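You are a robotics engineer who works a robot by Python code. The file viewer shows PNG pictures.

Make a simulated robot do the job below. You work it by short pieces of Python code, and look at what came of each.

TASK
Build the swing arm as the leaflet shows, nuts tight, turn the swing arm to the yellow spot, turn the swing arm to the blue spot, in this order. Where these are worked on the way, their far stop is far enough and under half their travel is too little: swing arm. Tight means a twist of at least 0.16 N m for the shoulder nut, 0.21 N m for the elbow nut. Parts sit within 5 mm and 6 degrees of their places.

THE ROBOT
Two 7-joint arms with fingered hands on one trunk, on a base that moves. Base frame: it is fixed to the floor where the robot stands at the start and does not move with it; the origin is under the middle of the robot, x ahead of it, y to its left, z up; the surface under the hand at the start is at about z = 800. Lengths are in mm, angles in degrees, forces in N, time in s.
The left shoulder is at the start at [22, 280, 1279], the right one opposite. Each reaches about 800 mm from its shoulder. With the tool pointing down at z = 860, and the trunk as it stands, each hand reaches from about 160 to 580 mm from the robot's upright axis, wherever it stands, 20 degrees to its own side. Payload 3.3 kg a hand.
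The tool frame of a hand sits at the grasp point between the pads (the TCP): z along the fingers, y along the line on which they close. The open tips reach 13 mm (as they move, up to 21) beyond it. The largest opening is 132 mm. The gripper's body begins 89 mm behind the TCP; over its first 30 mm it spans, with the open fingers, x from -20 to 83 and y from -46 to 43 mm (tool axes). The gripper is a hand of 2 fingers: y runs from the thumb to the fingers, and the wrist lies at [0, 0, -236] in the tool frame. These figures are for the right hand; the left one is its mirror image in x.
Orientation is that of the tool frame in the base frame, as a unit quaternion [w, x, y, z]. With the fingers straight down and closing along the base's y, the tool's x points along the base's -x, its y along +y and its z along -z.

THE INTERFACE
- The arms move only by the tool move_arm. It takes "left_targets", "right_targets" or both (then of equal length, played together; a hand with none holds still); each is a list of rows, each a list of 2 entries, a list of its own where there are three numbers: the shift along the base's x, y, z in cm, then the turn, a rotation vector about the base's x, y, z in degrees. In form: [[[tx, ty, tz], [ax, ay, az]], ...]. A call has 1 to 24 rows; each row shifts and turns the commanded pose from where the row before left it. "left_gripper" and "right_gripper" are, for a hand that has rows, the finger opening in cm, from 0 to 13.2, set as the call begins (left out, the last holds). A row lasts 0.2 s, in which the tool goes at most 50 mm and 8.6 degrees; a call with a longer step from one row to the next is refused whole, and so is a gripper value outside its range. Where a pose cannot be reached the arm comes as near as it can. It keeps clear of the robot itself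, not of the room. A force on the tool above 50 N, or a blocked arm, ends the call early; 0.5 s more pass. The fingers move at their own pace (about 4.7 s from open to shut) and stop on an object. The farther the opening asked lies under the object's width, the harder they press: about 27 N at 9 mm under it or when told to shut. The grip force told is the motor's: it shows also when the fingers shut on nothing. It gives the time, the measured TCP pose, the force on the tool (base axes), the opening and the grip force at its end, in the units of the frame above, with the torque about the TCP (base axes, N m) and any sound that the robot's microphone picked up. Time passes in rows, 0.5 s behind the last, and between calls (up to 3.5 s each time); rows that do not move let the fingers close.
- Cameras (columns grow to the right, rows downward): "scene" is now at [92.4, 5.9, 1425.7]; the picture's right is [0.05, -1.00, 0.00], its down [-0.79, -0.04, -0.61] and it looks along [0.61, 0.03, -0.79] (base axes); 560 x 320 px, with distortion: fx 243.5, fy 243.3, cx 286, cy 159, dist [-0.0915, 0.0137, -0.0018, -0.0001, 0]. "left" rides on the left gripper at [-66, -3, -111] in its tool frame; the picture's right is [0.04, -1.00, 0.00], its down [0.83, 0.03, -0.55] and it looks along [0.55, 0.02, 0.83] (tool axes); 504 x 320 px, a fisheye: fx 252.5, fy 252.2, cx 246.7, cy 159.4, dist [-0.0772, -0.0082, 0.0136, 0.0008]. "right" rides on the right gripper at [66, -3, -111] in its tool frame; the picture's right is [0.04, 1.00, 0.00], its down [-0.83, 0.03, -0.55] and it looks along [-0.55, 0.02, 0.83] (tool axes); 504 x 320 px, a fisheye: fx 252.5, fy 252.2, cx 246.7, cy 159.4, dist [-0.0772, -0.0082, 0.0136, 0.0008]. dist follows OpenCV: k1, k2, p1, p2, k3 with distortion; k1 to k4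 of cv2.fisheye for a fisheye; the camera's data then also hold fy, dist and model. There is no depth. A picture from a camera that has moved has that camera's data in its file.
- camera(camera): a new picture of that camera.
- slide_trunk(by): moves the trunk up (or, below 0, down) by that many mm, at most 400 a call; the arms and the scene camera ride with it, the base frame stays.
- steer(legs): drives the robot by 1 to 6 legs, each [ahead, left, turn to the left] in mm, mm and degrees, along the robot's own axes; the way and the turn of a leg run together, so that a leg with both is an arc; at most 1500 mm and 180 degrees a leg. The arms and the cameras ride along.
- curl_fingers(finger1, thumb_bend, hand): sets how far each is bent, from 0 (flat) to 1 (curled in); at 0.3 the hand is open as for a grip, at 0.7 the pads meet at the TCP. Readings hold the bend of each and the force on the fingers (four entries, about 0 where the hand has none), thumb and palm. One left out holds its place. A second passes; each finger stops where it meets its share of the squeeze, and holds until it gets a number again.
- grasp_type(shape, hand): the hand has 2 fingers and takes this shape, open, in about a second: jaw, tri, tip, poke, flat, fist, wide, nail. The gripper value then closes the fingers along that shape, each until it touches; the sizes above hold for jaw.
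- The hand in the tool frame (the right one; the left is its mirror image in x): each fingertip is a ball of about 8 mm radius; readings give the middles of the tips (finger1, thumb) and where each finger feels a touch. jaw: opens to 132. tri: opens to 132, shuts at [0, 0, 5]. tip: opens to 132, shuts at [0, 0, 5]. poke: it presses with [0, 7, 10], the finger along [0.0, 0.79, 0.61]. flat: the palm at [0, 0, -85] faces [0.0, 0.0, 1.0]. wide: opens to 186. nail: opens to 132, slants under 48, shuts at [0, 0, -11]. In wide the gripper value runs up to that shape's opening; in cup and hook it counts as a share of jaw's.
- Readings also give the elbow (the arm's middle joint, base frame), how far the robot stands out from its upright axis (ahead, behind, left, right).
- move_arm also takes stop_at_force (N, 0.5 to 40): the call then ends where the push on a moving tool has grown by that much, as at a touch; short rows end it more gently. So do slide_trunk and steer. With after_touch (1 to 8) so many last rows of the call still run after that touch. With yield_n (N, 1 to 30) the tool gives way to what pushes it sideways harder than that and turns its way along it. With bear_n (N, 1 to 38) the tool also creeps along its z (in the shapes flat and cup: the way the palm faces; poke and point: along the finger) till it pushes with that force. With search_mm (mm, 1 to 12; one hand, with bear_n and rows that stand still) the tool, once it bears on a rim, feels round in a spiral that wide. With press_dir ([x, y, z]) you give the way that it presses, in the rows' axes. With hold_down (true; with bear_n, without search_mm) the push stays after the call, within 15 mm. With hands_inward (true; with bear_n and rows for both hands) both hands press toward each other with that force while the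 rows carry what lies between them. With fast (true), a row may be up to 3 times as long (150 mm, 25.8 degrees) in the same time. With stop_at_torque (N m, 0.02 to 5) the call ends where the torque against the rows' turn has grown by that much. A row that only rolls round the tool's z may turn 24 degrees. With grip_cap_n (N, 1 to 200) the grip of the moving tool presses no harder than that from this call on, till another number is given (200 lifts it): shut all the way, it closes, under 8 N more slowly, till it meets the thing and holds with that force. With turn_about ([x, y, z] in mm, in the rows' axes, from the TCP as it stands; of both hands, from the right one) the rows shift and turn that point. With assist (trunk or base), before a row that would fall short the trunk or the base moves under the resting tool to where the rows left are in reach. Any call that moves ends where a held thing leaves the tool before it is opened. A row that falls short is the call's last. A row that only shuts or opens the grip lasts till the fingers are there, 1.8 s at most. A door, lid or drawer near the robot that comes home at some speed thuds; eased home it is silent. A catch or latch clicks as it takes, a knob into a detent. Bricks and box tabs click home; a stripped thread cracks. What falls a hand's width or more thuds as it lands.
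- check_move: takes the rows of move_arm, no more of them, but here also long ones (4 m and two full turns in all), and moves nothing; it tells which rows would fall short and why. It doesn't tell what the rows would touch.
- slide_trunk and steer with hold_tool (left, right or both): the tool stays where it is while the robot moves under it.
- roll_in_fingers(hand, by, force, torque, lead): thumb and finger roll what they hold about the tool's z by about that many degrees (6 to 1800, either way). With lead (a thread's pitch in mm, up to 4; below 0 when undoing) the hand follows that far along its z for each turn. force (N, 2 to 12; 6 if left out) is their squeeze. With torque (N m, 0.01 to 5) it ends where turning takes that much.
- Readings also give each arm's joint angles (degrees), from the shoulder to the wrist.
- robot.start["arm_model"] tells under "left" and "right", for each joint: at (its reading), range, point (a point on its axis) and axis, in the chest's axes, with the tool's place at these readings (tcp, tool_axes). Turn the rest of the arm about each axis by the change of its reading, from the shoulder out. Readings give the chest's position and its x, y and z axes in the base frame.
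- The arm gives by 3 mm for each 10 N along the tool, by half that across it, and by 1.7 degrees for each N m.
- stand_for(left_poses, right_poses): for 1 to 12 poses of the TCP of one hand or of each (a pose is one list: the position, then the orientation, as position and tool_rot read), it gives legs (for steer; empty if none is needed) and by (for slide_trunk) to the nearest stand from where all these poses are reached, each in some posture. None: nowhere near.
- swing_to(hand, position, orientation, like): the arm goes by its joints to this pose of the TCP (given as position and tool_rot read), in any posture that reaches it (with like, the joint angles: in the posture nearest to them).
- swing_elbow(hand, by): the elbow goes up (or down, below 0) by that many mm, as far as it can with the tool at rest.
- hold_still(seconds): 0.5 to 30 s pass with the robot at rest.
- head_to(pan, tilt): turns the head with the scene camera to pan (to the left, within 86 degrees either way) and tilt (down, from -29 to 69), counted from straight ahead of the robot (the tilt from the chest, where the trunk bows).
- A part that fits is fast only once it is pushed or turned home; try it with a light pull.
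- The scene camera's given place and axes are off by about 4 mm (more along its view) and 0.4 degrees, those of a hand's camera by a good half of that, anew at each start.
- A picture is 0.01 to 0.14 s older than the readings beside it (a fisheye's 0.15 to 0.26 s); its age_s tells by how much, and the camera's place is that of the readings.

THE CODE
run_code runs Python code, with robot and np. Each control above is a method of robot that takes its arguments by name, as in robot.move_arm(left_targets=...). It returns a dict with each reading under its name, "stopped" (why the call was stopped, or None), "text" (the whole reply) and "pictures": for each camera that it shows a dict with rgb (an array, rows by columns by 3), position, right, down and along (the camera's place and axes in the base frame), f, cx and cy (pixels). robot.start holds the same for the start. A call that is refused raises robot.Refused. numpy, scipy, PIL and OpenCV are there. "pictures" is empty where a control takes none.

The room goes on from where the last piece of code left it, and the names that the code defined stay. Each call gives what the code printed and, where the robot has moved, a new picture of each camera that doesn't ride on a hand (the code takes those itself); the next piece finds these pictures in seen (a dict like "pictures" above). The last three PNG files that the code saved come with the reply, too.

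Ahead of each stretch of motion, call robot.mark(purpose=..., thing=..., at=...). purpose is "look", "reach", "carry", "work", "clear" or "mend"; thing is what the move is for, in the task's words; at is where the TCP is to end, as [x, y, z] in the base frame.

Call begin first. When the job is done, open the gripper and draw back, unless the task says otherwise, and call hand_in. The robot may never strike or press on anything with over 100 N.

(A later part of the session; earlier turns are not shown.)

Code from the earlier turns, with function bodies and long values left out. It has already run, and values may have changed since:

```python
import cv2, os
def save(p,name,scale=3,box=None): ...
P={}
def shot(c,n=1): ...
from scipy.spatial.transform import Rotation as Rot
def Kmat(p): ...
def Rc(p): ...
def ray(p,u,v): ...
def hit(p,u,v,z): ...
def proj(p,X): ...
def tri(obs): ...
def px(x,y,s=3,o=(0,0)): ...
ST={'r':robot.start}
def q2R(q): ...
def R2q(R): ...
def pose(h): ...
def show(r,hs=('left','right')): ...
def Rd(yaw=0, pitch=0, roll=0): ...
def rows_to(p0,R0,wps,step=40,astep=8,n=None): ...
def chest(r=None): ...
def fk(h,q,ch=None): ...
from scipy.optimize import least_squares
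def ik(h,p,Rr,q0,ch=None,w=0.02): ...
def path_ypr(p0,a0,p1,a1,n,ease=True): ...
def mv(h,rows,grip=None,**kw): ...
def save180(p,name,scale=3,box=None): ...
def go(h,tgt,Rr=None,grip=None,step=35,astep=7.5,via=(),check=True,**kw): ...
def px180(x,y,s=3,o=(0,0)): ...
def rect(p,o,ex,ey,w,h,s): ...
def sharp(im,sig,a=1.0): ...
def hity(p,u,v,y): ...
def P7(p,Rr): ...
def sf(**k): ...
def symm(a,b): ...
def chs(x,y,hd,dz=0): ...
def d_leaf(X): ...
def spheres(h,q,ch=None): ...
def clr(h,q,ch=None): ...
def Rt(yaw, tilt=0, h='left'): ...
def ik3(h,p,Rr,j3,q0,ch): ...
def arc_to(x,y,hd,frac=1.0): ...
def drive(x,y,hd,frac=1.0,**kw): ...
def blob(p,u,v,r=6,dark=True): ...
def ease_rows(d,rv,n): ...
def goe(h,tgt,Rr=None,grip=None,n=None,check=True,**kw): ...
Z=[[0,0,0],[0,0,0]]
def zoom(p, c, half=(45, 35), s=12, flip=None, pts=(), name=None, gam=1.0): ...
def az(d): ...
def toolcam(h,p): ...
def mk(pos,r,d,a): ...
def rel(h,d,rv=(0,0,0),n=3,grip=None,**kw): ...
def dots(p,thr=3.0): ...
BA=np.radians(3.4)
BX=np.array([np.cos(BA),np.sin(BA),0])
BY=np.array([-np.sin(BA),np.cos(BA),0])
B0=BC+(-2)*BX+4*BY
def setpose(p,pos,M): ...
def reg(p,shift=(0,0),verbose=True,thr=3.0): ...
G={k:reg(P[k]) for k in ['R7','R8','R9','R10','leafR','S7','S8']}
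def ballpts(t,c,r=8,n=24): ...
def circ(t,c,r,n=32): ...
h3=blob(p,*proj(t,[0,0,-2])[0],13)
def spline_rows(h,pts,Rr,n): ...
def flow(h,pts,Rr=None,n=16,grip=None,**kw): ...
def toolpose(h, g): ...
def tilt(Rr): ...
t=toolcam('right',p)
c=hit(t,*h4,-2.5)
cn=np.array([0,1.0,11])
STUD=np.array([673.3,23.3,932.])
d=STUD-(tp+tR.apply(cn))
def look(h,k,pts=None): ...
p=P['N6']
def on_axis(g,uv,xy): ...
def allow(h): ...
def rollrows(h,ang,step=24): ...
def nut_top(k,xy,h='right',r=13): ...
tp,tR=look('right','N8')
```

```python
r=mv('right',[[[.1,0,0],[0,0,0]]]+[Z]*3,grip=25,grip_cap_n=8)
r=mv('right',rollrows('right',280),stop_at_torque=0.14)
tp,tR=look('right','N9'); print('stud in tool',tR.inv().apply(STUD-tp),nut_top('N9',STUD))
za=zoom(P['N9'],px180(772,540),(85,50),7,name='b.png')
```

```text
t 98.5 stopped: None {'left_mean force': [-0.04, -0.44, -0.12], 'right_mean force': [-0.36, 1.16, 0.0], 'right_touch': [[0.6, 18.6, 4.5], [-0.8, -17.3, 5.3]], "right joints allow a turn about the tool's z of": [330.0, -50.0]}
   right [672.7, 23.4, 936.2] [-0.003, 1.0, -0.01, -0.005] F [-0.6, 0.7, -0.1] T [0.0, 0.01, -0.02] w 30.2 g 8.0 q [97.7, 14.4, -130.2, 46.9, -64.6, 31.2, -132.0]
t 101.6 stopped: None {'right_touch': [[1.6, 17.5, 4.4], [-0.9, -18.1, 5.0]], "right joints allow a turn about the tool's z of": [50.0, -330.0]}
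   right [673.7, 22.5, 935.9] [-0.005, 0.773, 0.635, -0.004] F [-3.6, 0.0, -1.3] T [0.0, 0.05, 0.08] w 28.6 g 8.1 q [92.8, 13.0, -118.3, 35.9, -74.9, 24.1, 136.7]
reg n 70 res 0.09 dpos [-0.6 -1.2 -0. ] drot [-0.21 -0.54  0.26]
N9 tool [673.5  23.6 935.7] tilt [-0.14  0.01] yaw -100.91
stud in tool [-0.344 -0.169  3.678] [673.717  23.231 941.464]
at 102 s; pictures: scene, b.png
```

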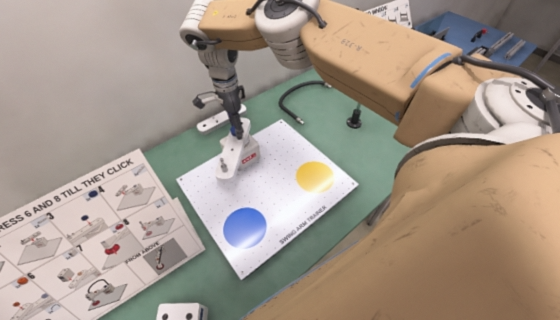

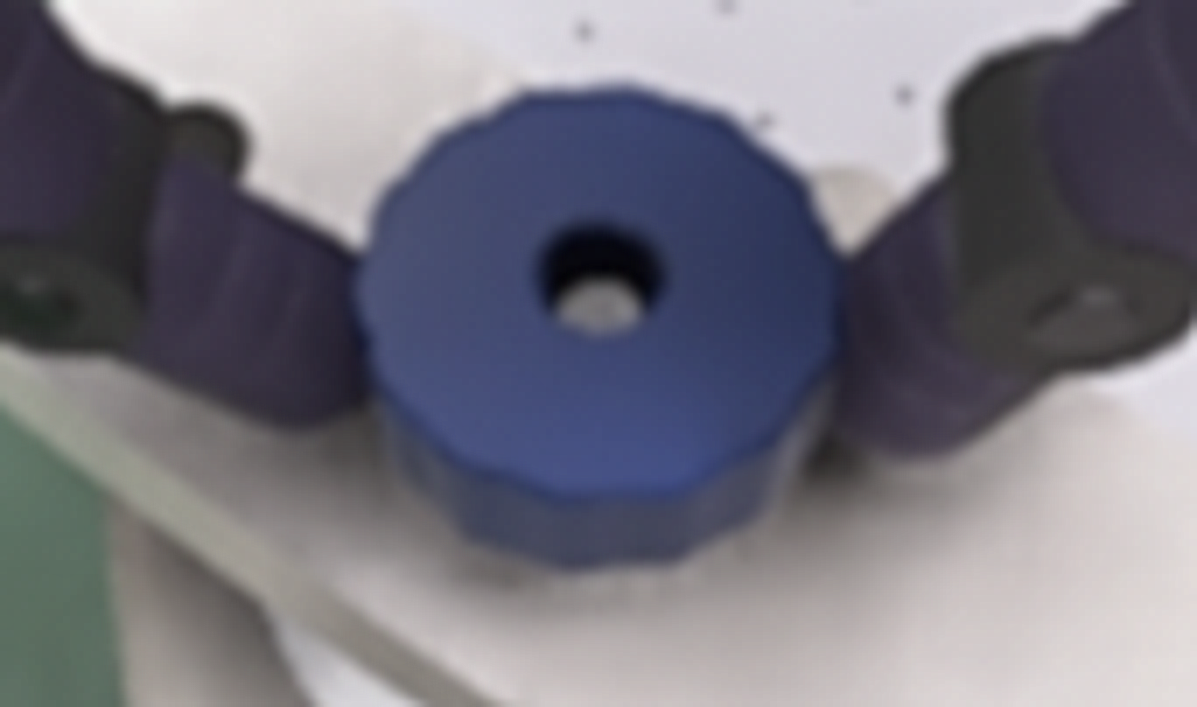

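```python
def stroke(h,back,fwd,dz,wopen,wshut,cap=8,tq=0.14,dxy=(0,0)):
    mv(h,[Z],grip=wopen)
    mv(h,rollrows(h,-back)+[[[dxy[0]/10,dxy[1]/10,dz/10],[0,0,0]]])
    mv(h,[Z],grip=wshut,grip_cap_n=cap)
    return mv(h,rollrows(h,fwd),stop_at_torque=tq)
ims=[]
for i in range(2):
    r=stroke('right',290,290,-0.5,43,25,dxy=(-.2,0))
    tp,tR=look('right','N10'); print('stud in tool',tR.inv().apply(STUD-tp),nut_top('N10',STUD))
    za=zoom(P['N10'],px180(772,540),(85,50),6,name=f's{i}.png')
    if r['stopped']: break
```

```text
t 103.4 stopped: None {'left_mean force': [-0.04, 0.18, 0.17], 'right_mean force': [-0.73, -0.37, -0.28], "right joints allow a turn about the tool's z of": [50.0, -330.0]}
   right [672.3, 22.8, 935.5] [-0.005, 0.772, 0.635, -0.003] F [0.3, -1.1, -0.3] T [0.0, 0.02, 0.0] w 43.0 g 0.1 q [92.9, 13.9, -117.1, 37.6, -75.1, 22.6, 137.1]
t 106.9 stopped: None {"right joints allow a turn about the tool's z of": [340.0, -40.0]}
   right [671.8, 22.7, 935.1] [0.0, 0.997, 0.078, -0.005] F [-0.6, 1.3, 0.7] T [0.0, 0.02, -0.02] w 43.0 g 0.1 q [99.3, 14.3, -133.7, 49.4, -61.7, 32.9, -138.9]
t 108.1 stopped: None {'left_mean force': [0.02, -0.03, 0.03], 'right_mean force': [0.05, -0.02, 0.08], 'right_touch': [[0.3, 16.8, 5.0], [-0.7, -18.5, 4.0]], "right joints allow a turn about the tool's z of": [340.0, -40.0]}
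   right [672.2, 22.9, 934.5] [0.0, 0.997, 0.078, -0.005] F [-0.4, 0.6, 0.0] T [-0.01, -0.02, 0.01] w 32.3 g 8.1 q [99.1, 14.1, -133.9, 49.1, -61.6, 33.1, -138.9]
t 111.1 stopped: None {'right_touch': [[0.2, 17.5, 5.2], [-0.8, -18.1, 5.0]], "right joints allow a turn about the tool's z of": [50.0, -330.0]}
   right [673.2, 23.8, 934.8] [-0.007, 0.774, 0.633, -0.005] F [-1.9, -2.2, -1.0] T [0.0, 0.02, 0.01] w 30.4 g 7.8 q [92.1, 12.1, -117.6, 33.1, -76.1, 24.1, 134.7]
reg n 10 res 0.61 dpos [ -8.  -20.6   7.2] drot [ 2.44 -1.24 -0.63]
N10 tool [666.7   8.8 937.8] tilt [0.37 2.68] yaw -101.82
stud in tool [15.275  3.519  6.476] [669.322  24.051 972.19 ]
t 112.9 stopped: None {'left_mean force': [-0.24, -0.13, 0.04], 'right_mean force': [-0.51, -0.26, -0.58], "right joints allow a turn about the tool's z of": [50.0, -330.0]}
   right [672.3, 22.1, 936.1] [-0.005, 0.772, 0.636, -0.004] F [0.3, 0.1, 0.0] T [-0.03, 0.03, -0.01] w 41.5 g 0.1 q [92.2, 12.1, -117.5, 33.2, -76.2, 24.0, 134.4]
t 116.5 stopped: None {"right joints allow a turn about the tool's z of": [340.0, -40.0]}
   right [673.4, 24.3, 935.9] [-0.001, 0.997, 0.077, -0.009] F [0.0, 1.2, 0.2] T [0.02, -0.01, 0.01] w 41.5 g 0.0 q [97.9, 13.3, -133.1, 46.1, -63.0, 33.7, -140.8]
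t 117.8 stopped: None {'left_mean force': [-0.25, -0.09, -0.11], 'right_mean force': [-0.06, 0.28, -0.04], 'right_touch': [[-0.6, 18.1, 5.1], [0.6, -18.3, 4.8]], "right joints allow a turn about the tool's z of": [340.0, -40.0]}
   right [673.3, 24.7, 935.7] [-0.002, 0.997, 0.077, -0.009] F [-1.4, 1.9, 0.5] T [0.01, 0.02, 0.02] w 31.2 g 7.7 q [97.8, 13.2, -133.1, 46.1, -63.0, 33.7, -140.8]
t 121.3 stopped: stopped in row 13 (right hand): the torque grew by the amount asked; the commanded pose is now the measured one {'right_touch': [[1.5, 17.4, 5.4], [2.2, -17.2, 4.9]], "right joints allow a turn about the tool's z of": [70.0, -310.0], 'stopped in row 13 (right hand)': 'the torque grew by the amount asked; the commanded pose is now the measured one'}
   right [673.3, 20.9, 934.4] [-0.009, 0.643, 0.766, -0.005] F [0.1, -4.7, 0.2] T [-0.09, -0.06, -0.04] w 30.6 g 8.5 q [94.1, 12.7, -123.3, 37.2, -72.5, 28.5, 117.5]
reg n 9 res 0.37 dpos [ 16.8  23.4 -22.2] drot [-5.06  3.58  0.8 ]
N10 tool [684.3  34.  919. ] tilt [-4.78 -4.85] yaw -78.95
stud in tool [ -9.202 -14.004 -11.106] [685.523  24.21  906.851]
at 121 s; pictures: scene, s0.png, s1.png
```

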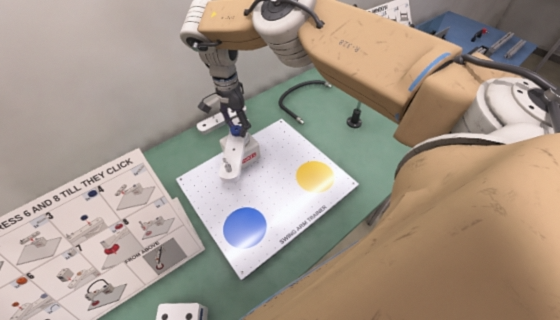

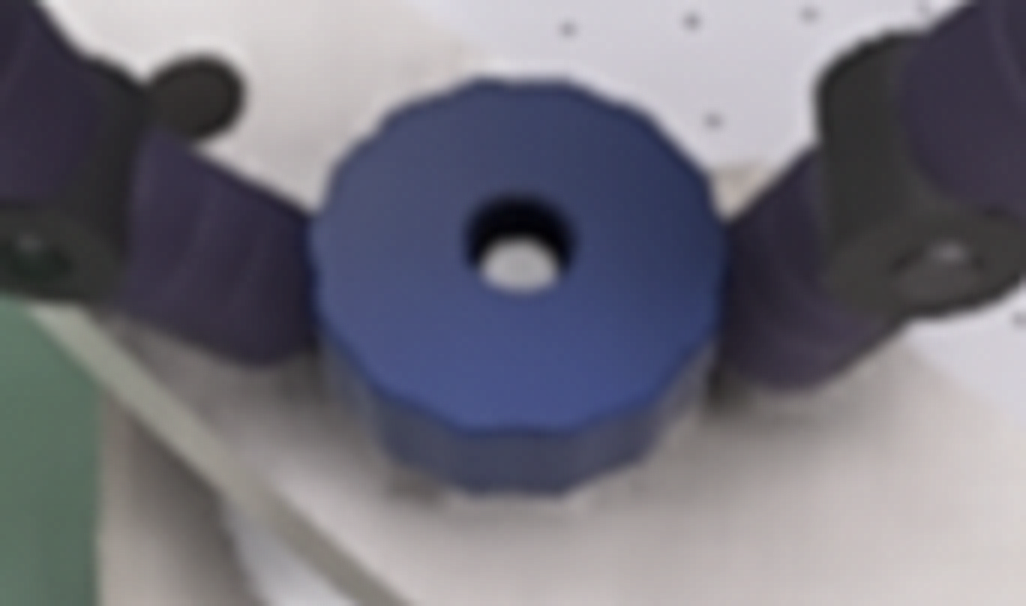

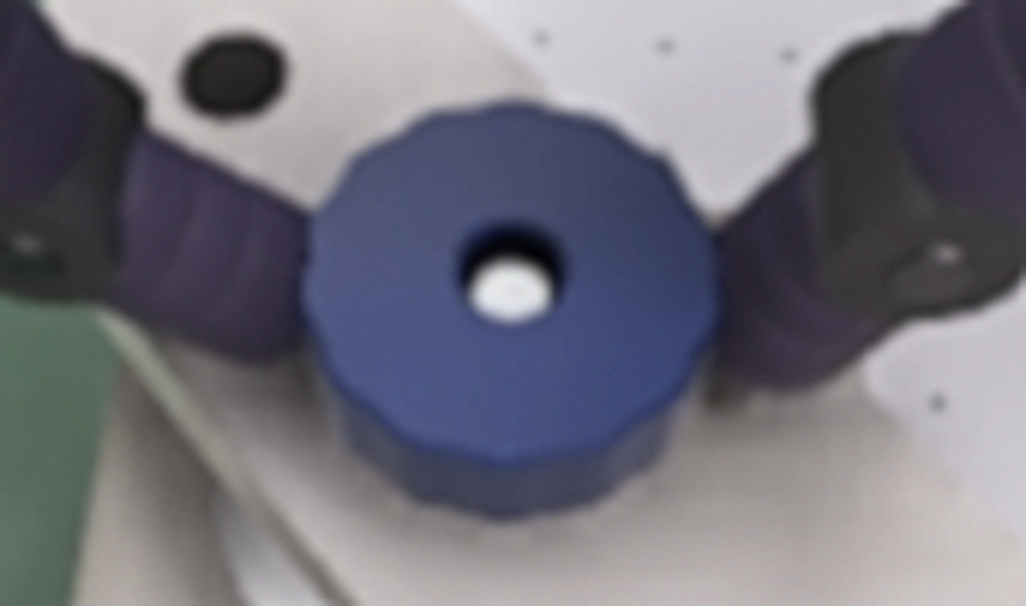

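```python
def setboard(c,a):
    global B0,BX,BY,BA
    BA=np.radians(a); B0=np.array([c[0],c[1],812.]); BX=np.array([np.cos(BA),np.sin(BA),0]); BY=np.array([-np.sin(BA),np.cos(BA),0])
def tob(X): X=np.array(X)-[B0[0],B0[1],0]; return np.array([X@BX,X@BY,X[2]])
def fromb(b): return np.array([B0[0],B0[1],b[2]])+b[0]*BX+b[1]*BY
BOARD0=(B0.copy(),3.4); STUDb=tob(STUD); print(B0,STUDb)
def spots(p):
    hsv=cv2.cvtColor(p['rgb'],cv2.COLOR_RGB2HSV); out=[]
    for lo,hi in [(100,125),(18,35)]:
        m=((hsv[...,0]>=lo)&(hsv[...,0]<=hi)&(hsv[...,1]>60)&(hsv[...,2]>150)).astype(np.uint8)
        cs,_=cv2.findContours(m,cv2.RETR_EXTERNAL,cv2.CHAIN_APPROX_NONE); c=max(cs,key=cv2.contourArea)[:,0]
        X=np.array([hit(p,u,v,812)[:2] for u,v in c]); s=least_squares(lambda x:np.linalg.norm(X-x[:2],axis=1)-x[2],[*X.mean(0),50],loss='soft_l1').x; out.append(s)
    return out
s0=spots(G['scene0']); print(s0,[tob([*s[:2],812]) for s in s0])
P['S10']=shot('scene',5); s1=spots(P['S10']); print(s1,az(s1[0]-s1[1])-90,az(s0[0]-s0[1])-90)
def findboard(p,da=8):
    D=dots(p)[:,:2]; X=np.array([hit(p,u,v,812) for u,v in D])-B0; X=X[(abs(X@BX)<175)&(abs(X@BY)<220)]; best=None
    for a in np.degrees(BA)+np.arange(-da,da,.05):
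        c,s=np.cos(np.radians(a)),np.sin(np.radians(a)); F=[np.exp(2j*np.pi*(X[:,:2]@e)/25).mean() for e in ([c,s],[-s,c])]
        sc=abs(F[0])+abs(F[1])
        if best is None or sc>best[0]: best=(sc,a,B0[:2]+np.angle(F[0])/2/np.pi*25*np.array([c,s])+np.angle(F[1])/2/np.pi*25*np.array([-s,c]))
    return best
print(findboard(P['N10']),findboard(P['S10']))
save(P['S10'],'a.png'); save180(P['N10'],'b.png')
```

```text
[548.766  15.874 812.   ] [124.755   0.027 932.   ]
[array([ 546.926, -743.638,  164.928]), array([ 477.438, -116.565,   57.753])] [array([ -46.881, -758.067,  812.   ]), array([ -79.058, -127.976,  812.   ])]
[array([457.809, 132.848,  54.59 ]), array([ 476.491, -119.32 ,   52.508])] 4.237173685976913 -173.67661264885083
(np.float64(1.7677323389187949), np.float64(8.649999999999954), array([548.981,   3.278])) (np.float64(1.7667131906220854), np.float64(3.499999999999971), array([540.603,  11.62 ]))
at 121 s; pictures: a.png, b.png
```

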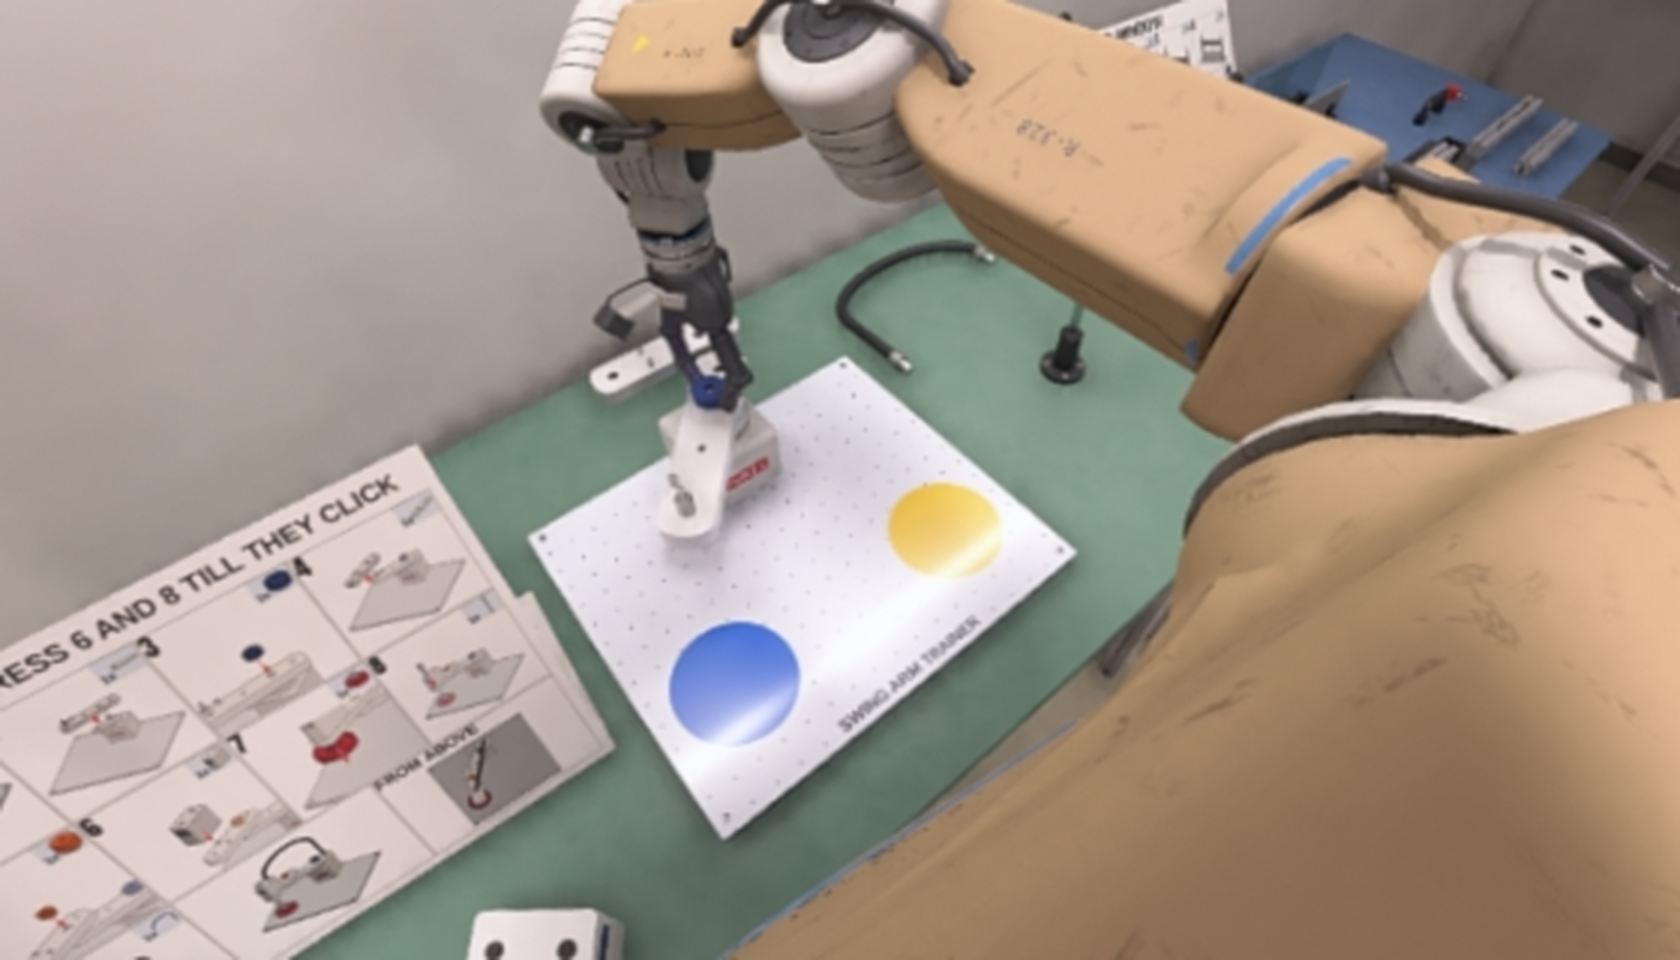

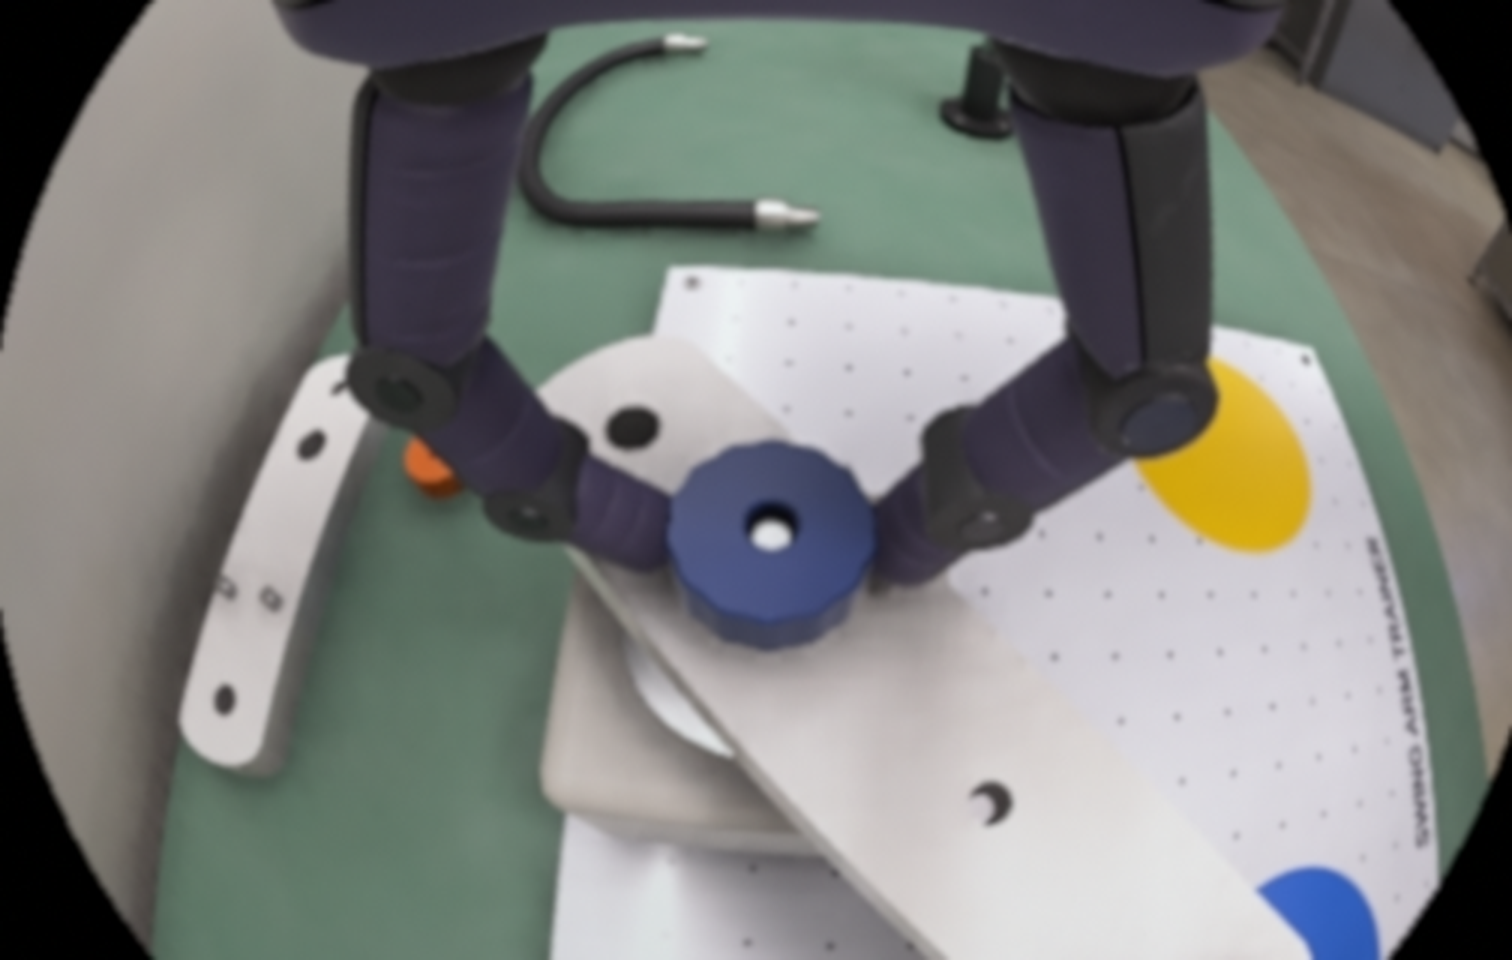

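```python
print(findboard(seen['scene']),findboard(P['S8']), np.abs(seen['scene']['rgb'].astype(float)-P['S10']['rgb']).mean())
print(P['N10']['position'],P['N10']['right'])
tp,tR=look('right','N11'); print(P['N11']['position'],P['N11']['right'],findboard(P['N11']))
print('stud in tool',tR.inv().apply(STUD-tp),nut_top('N11',STUD))
save(seen['scene'],'a.png',2); save180(P['N11'],'b.png')
```

```text
(np.float64(1.775129847423433), np.float64(3.499999999999971), array([540.612,  11.65 ])) (np.float64(1.8968609000721712), np.float64(3.449999999999972), array([543.398,  10.259])) 0.6287630208333334
[ 662.5   83.8 1048. ] [ 0.977  0.215 -0.021]
reg n 12 res 0.4 dpos [ 18.6  28.9 -25.2] drot [-6.48  3.75  0.53]
N11 tool [685.5  36.7 917.9] tilt [-4.95 -6.25] yaw -79.15
[ 662.5   83.8 1048. ] [ 0.977  0.215 -0.021] (np.float64(1.7476141182373162), np.float64(8.649999999999954), array([549.066,   3.368]))
stud in tool [-12.125 -15.762 -11.414] [686.769  24.165 902.642]
at 121 s; pictures: a.png, b.png
```

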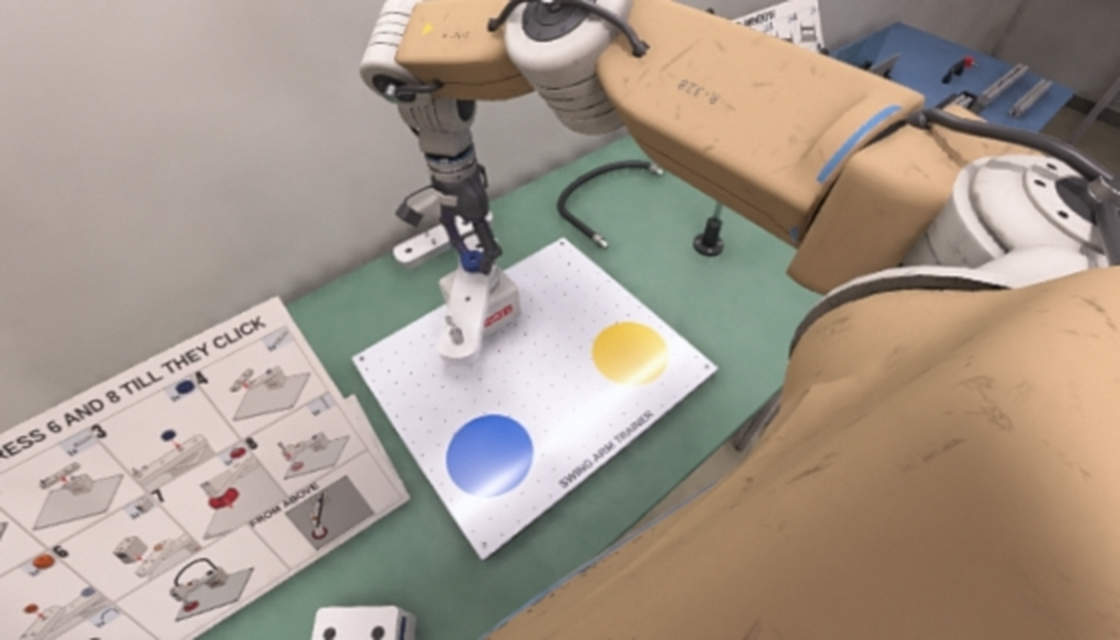

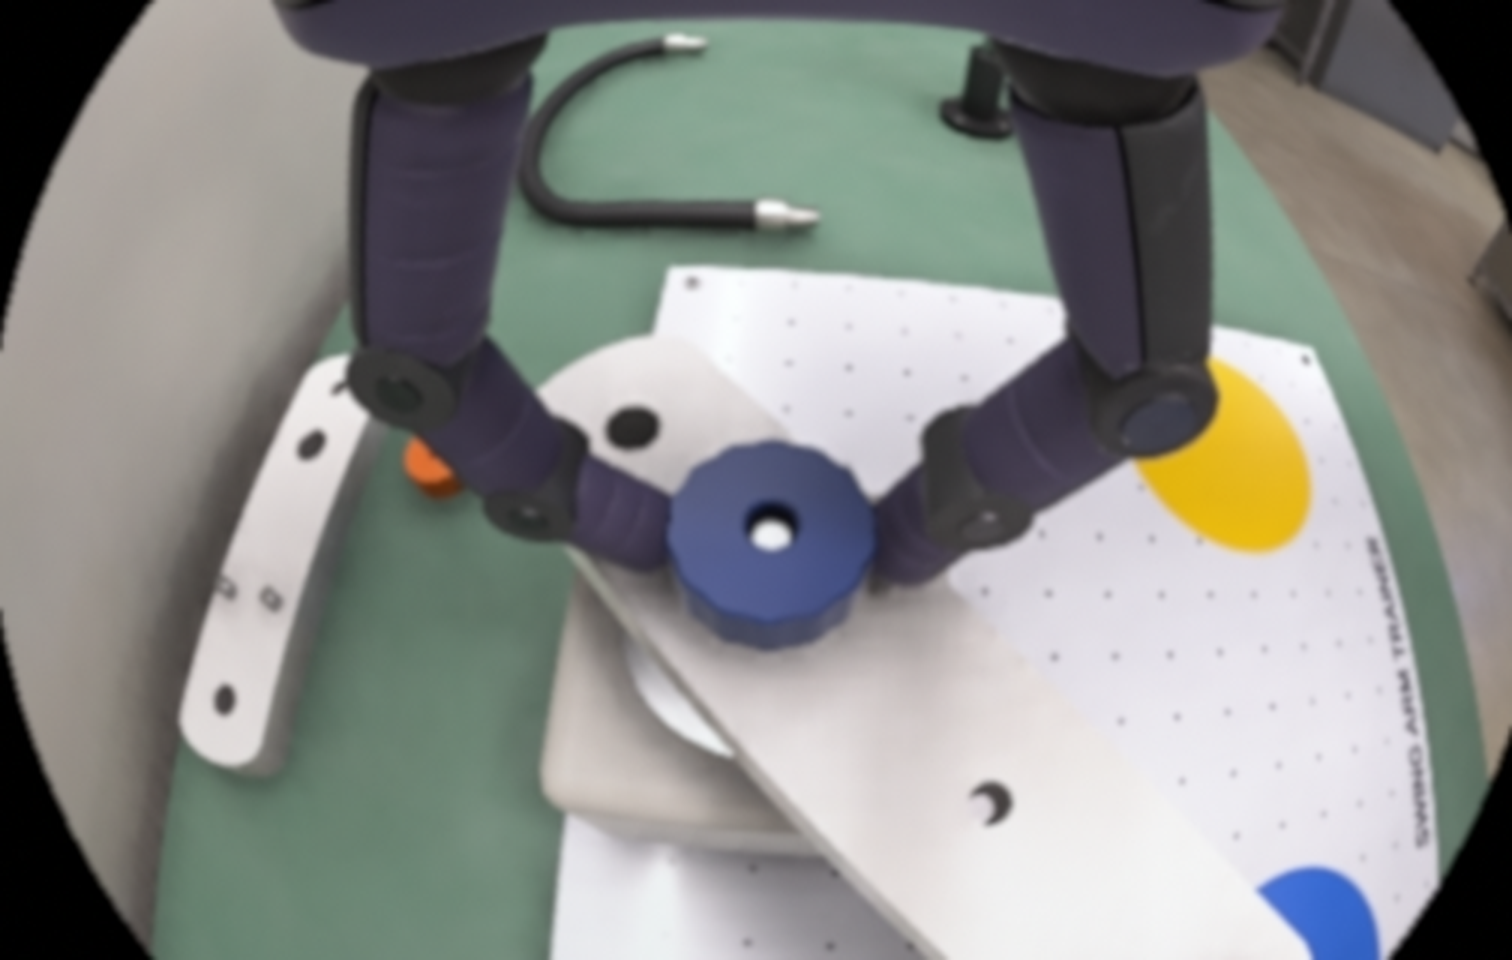

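```python
_reg=reg
def reg(p,shift=(0,0),verbose=True,thr=3.0,h=None):
    a=findboard(p,10)[1]-np.degrees(BA)
    if abs(a)>1:
        c=p['position']+Rc(p)@np.array([0,-7,129.]); Rz=Rot.from_euler('z',-a,degrees=True).as_matrix()
        p=setpose(p,c+Rz@(p['position']-c),Rz@Rc(p)); print('  heading off',round(a,2))
    return _reg(p,shift,verbose,thr)
G['N11']=q=reg(P['N11']); tp,tR=toolpose('right',q); print(tp,tilt(tR),tR.inv().apply(STUD-tp))
print('nut top',on_axis(q,px180(771,524),STUD))
ph=hit(q,*px180(990,803),918.5); th=hit(q,*blob(q,*px180(633,428),12),918.5); print(ph,th,az(ph-th),ph+(th-ph)*60/105)
za=zoom(P['N11'],px180(772,560),(60,50),9,name='a.png',pts=np.r_[circ(q,[*STUD[:2],936.5],18),circ(q,[*STUD[:2],922.5],18),circ(q,[*STUD[:2],918.5],18),circ(q,[*STUD[:2],932],3.3,12)])
zoom(P['N7'],px180(253,358,2),(20,20),20,name='b.png'); zoom(P['leafL'],px180(660,390),(20,20),20,name='c.png')
```

```text
heading off 5.25
reg n 63 res 0.06 dpos [-0.   1.4 -0.4] drot [-0.16 -0.14 -0.02]
[673.565  21.219 935.485] [-1.08  0.19] [ 2.079 -0.024  3.496]
nut top [673.922  23.355 938.156]
[629.639  64.04  918.5  ] [707.47   -7.257 918.5  ] 137.50864168335218 [674.114  23.299 918.5  ]
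at 121 s; pictures: a.png, b.png, c.png
```

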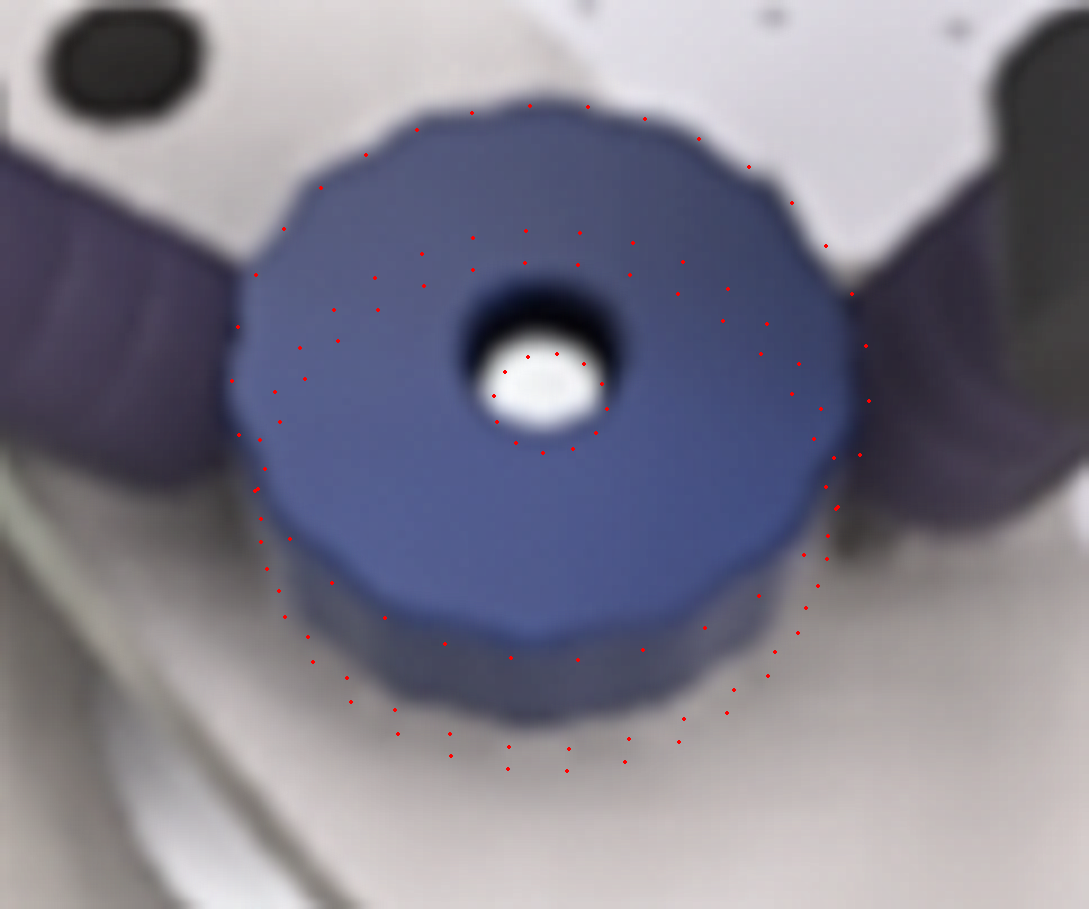

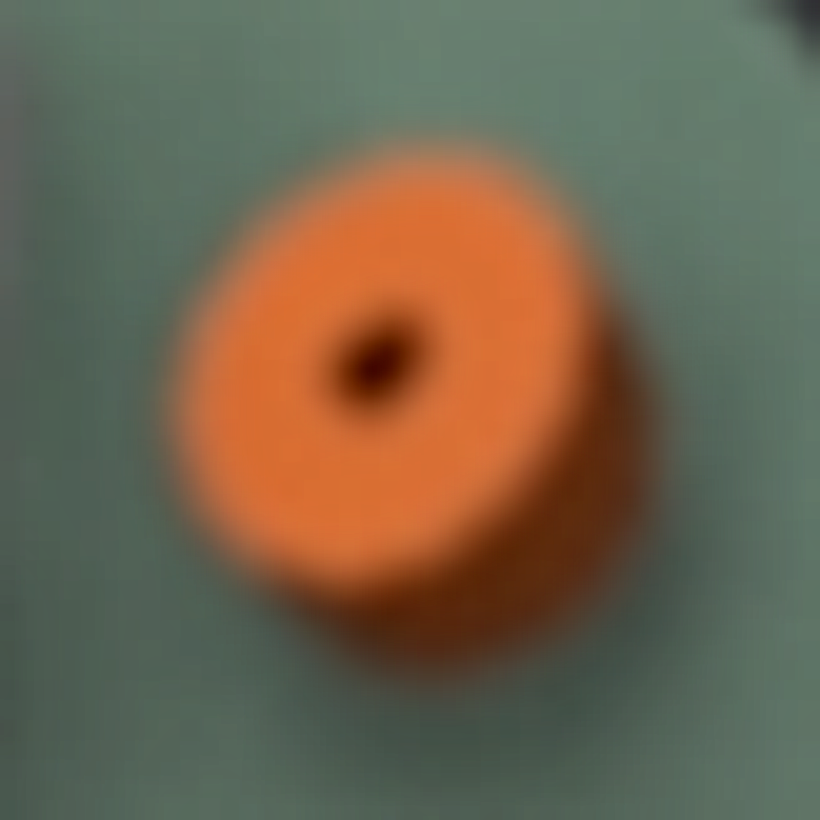

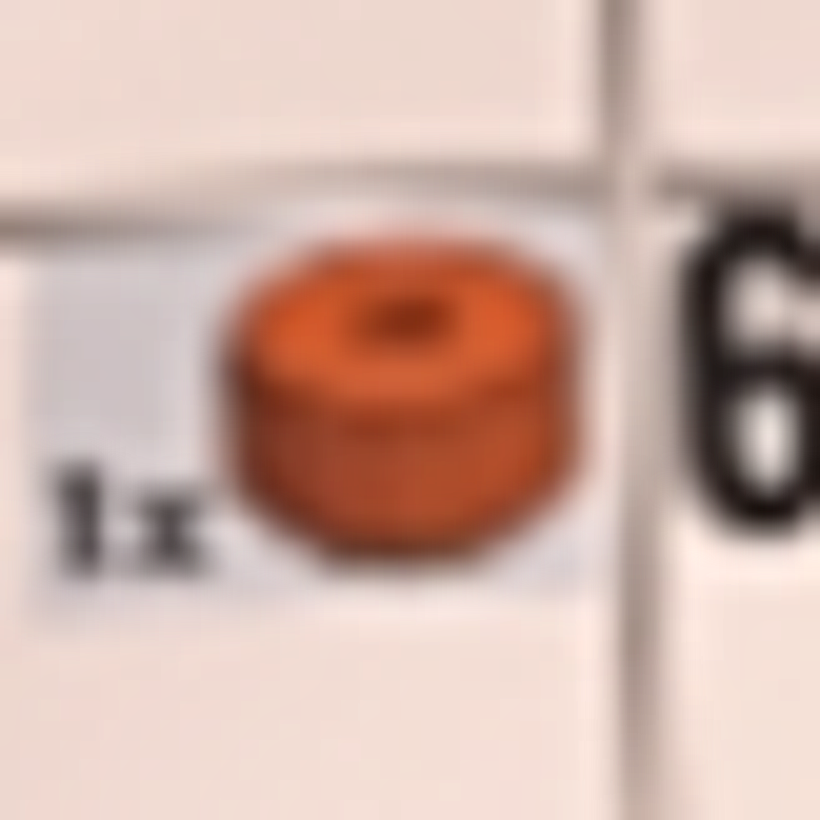

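```python
def mvq(h,rows,grip=None,**kw):
    a={h+'_targets':rows}
    if grip is not None: a[h+'_gripper']=grip/10
    r=robot.move_arm(**a,**kw); ST['r']=r
    extra={k:v for k,v in r.items() if k not in robot.start and not any(s in k for s in('mean force','touch','joints allow','pictures'))}
    if r['stopped'] or extra: print('!!',r['stopped'],extra)
    return r
def stroke(h,back,fwd,d,wopen,wshut,cap=8,tq=0.17,rv=(0,0,0),step=18):
    mvq(h,[Z],grip=wopen)
    mvq(h,[[list(map(float,np.array(d)/10)),list(map(float,rv))]]+[[[0,0,0],[0,0,back/np.ceil(back/23)]]]*int(np.ceil(back/23)))
    mvq(h,[Z],grip=wshut,grip_cap_n=cap)
    n=int(np.ceil(fwd/step)); w=np.r_[.5,np.ones(n-1),.5]; w=w/w.sum()*fwd
    return mv(h,[[[0,0,0],[0,0,-float(a)]] for a in w],stop_at_torque=tq)
STUD=np.array([673.6,23.3,933.])
for i in range(2):
    r=stroke('right',250 if i==0 else 280,280,[0,2,-.5] if i==0 else [0,0,-.5],43,25,rv=(0,-.8,0) if i==0 else (0,0,0))
    tp,tR=look('right','N12'); print('stud in tool',tR.inv().apply(STUD-tp))
    za=zoom(P['N12'],px180(772,560),(60,50),6,name=f's{i}.png',pts=circ(G['N12'],[*STUD[:2],936],17.7))
    if r['stopped']: break
```

```text
t 131.4 stopped: stopped in row 8 (right hand): the torque grew by the amount asked; the commanded pose is now the measured one {'right_touch': [[1.1, 16.8, 4.9], [2.1, -19.0, 4.5]], "right joints allow a turn about the tool's z of": [210.0, -180.0], 'stopped in row 8 (right hand)': 'the torque grew by the amount asked; the commanded pose is now the measured one'}
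   right [675.9, 28.3, 935.8] [0.001, -0.46, 0.888, -0.005] F [2.4, -0.7, -0.7] T [-0.02, 0.03, -0.11] w 31.2 g 8.4 q [93.8, 13.6, -118.4, 39.6, -73.8, 22.3, -16.3]
  heading off 3.5
reg n 43 res 0.06 dpos [ 0.9 -0.1 -0.3] drot [0.19 0.09 0.22]
N12 tool [675.4  26.4 935.7] tilt [ 0.27 -0.26] yaw 51.59
stud in tool [ 3.546 -0.557  2.715]
at 131 s; pictures: scene, s0.png
```

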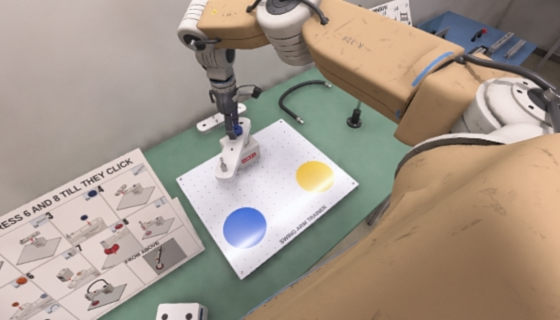

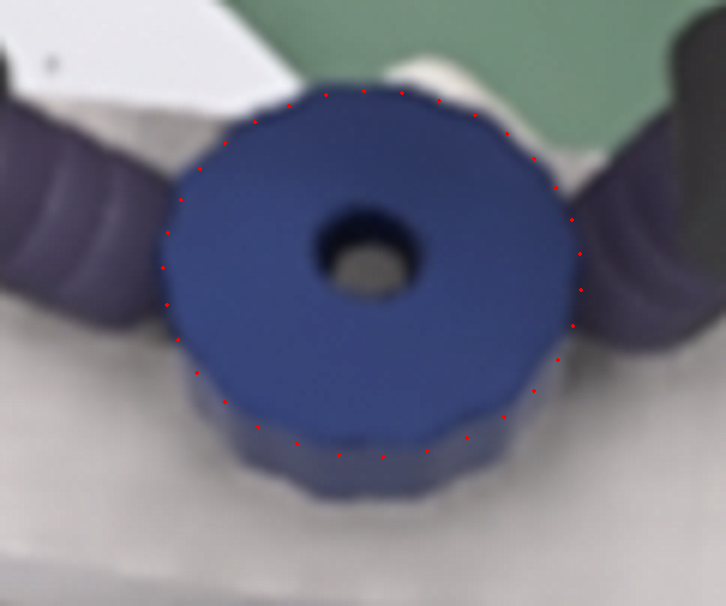

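```python
mvq('right',[Z],grip=43)
d=STUD-tp; r=mv('right',[[[d[0]/10*.8,d[1]/10*.9,-.1],[0,0,0]]]+[Z])
tp,tR=look('right','N13'); print('stud in tool',tR.inv().apply(STUD-tp))
save180(P['N13'],'a.png')
```

```text
t 133.5 stopped: None {"right joints allow a turn about the tool's z of": [200.0, -180.0]}
   right [672.2, 25.2, 935.6] [0.001, -0.462, 0.887, -0.006] F [-0.4, 0.1, -0.5] T [0.02, 0.01, 0.03] w 42.0 g 0.0 q [93.9, 15.1, -117.2, 42.0, -73.9, 20.8, -15.9]
reg n 49 res 0.06 dpos [ 1.4  0.8 -0.2] drot [0.31 0.06 0.08]
N13 tool [673.7  24.6 935.3] tilt [ 0.24 -0.2 ] yaw 55.25
stud in tool [ 1.108 -0.665  2.316]
at 134 s; pictures: scene, a.png
```

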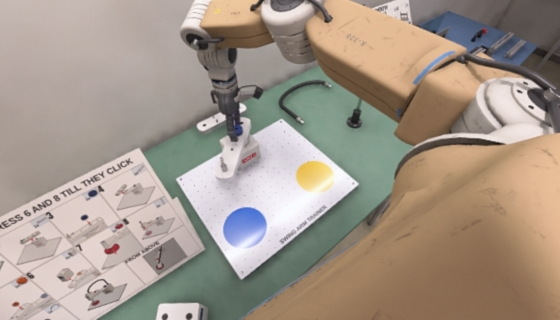

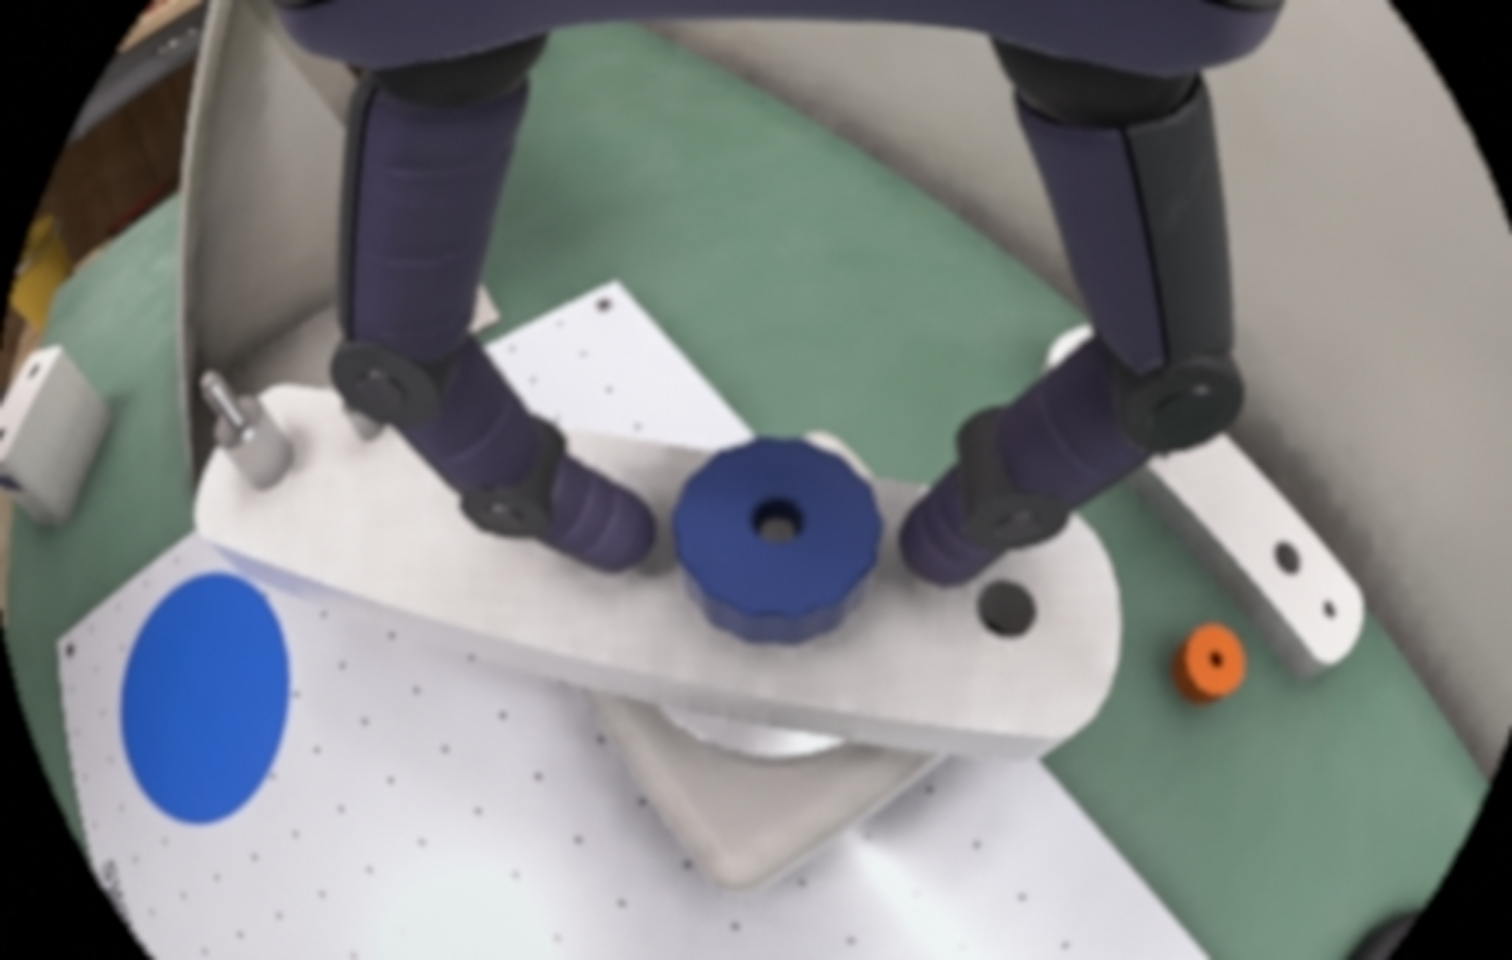

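```python
r=mvq('right',[[[0,-.08,0],[0,0,0]]],grip_cap_n=200)
r=show(robot.roll_in_fingers(hand='right',by=540,force=12,torque=0.24,lead=1.25),'right')
print([l for l in r['text'].split('\n') if not l.startswith(('left','right_','chest','head'))])
tp,tR=look('right','N14'); print('stud in tool',tR.inv().apply(STUD-tp))
save180(P['N14'],'a.png',2); za=zoom(P['N14'],px180(772,560),(60,50),6,name='b.png',pts=circ(G['N14'],[*STUD[:2],936],17.7))
```

```text
t 143.6 stopped: the twist at the wrist rose to the torque asked for {'left_mean force': [0.09, 0.0, -0.12], 'right_mean force': [0.06, -0.48, -0.15], 'fingers rolled': 11.0, 'strokes': 2}
   right [673.9, 23.4, 934.5] [-0.004, -0.327, 0.945, -0.006] F [0.1, 0.1, 1.4] T [-0.02, -0.01, -0.03] w 38.3 g 0.0 q [92.1, 12.7, -114.7, 34.6, -77.3, 20.2, -4.4]
['time: 143.6', 'trunk travel left (down, up): [-558.0, 203.0]', 'robot x, y, heading: [109.3, 235.7, 10.0]', 'stands out: [566.0, 303.0, 572.0, 389.0]', 'fingers rolled: 11.0', 'strokes: 2', 'stopped: the twist at the wrist rose to the torque asked for']
reg n 35 res 0.05 dpos [ 0.7 -0.1  0.1] drot [ 0.19 -0.07  0.16]
N14 tool [674.1  23.8 934.9] tilt [-0.17 -0.53] yaw 38.42
stud in tool [ 0.65  -0.056  1.911]
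at 144 s; pictures: scene, a.png, b.png
```

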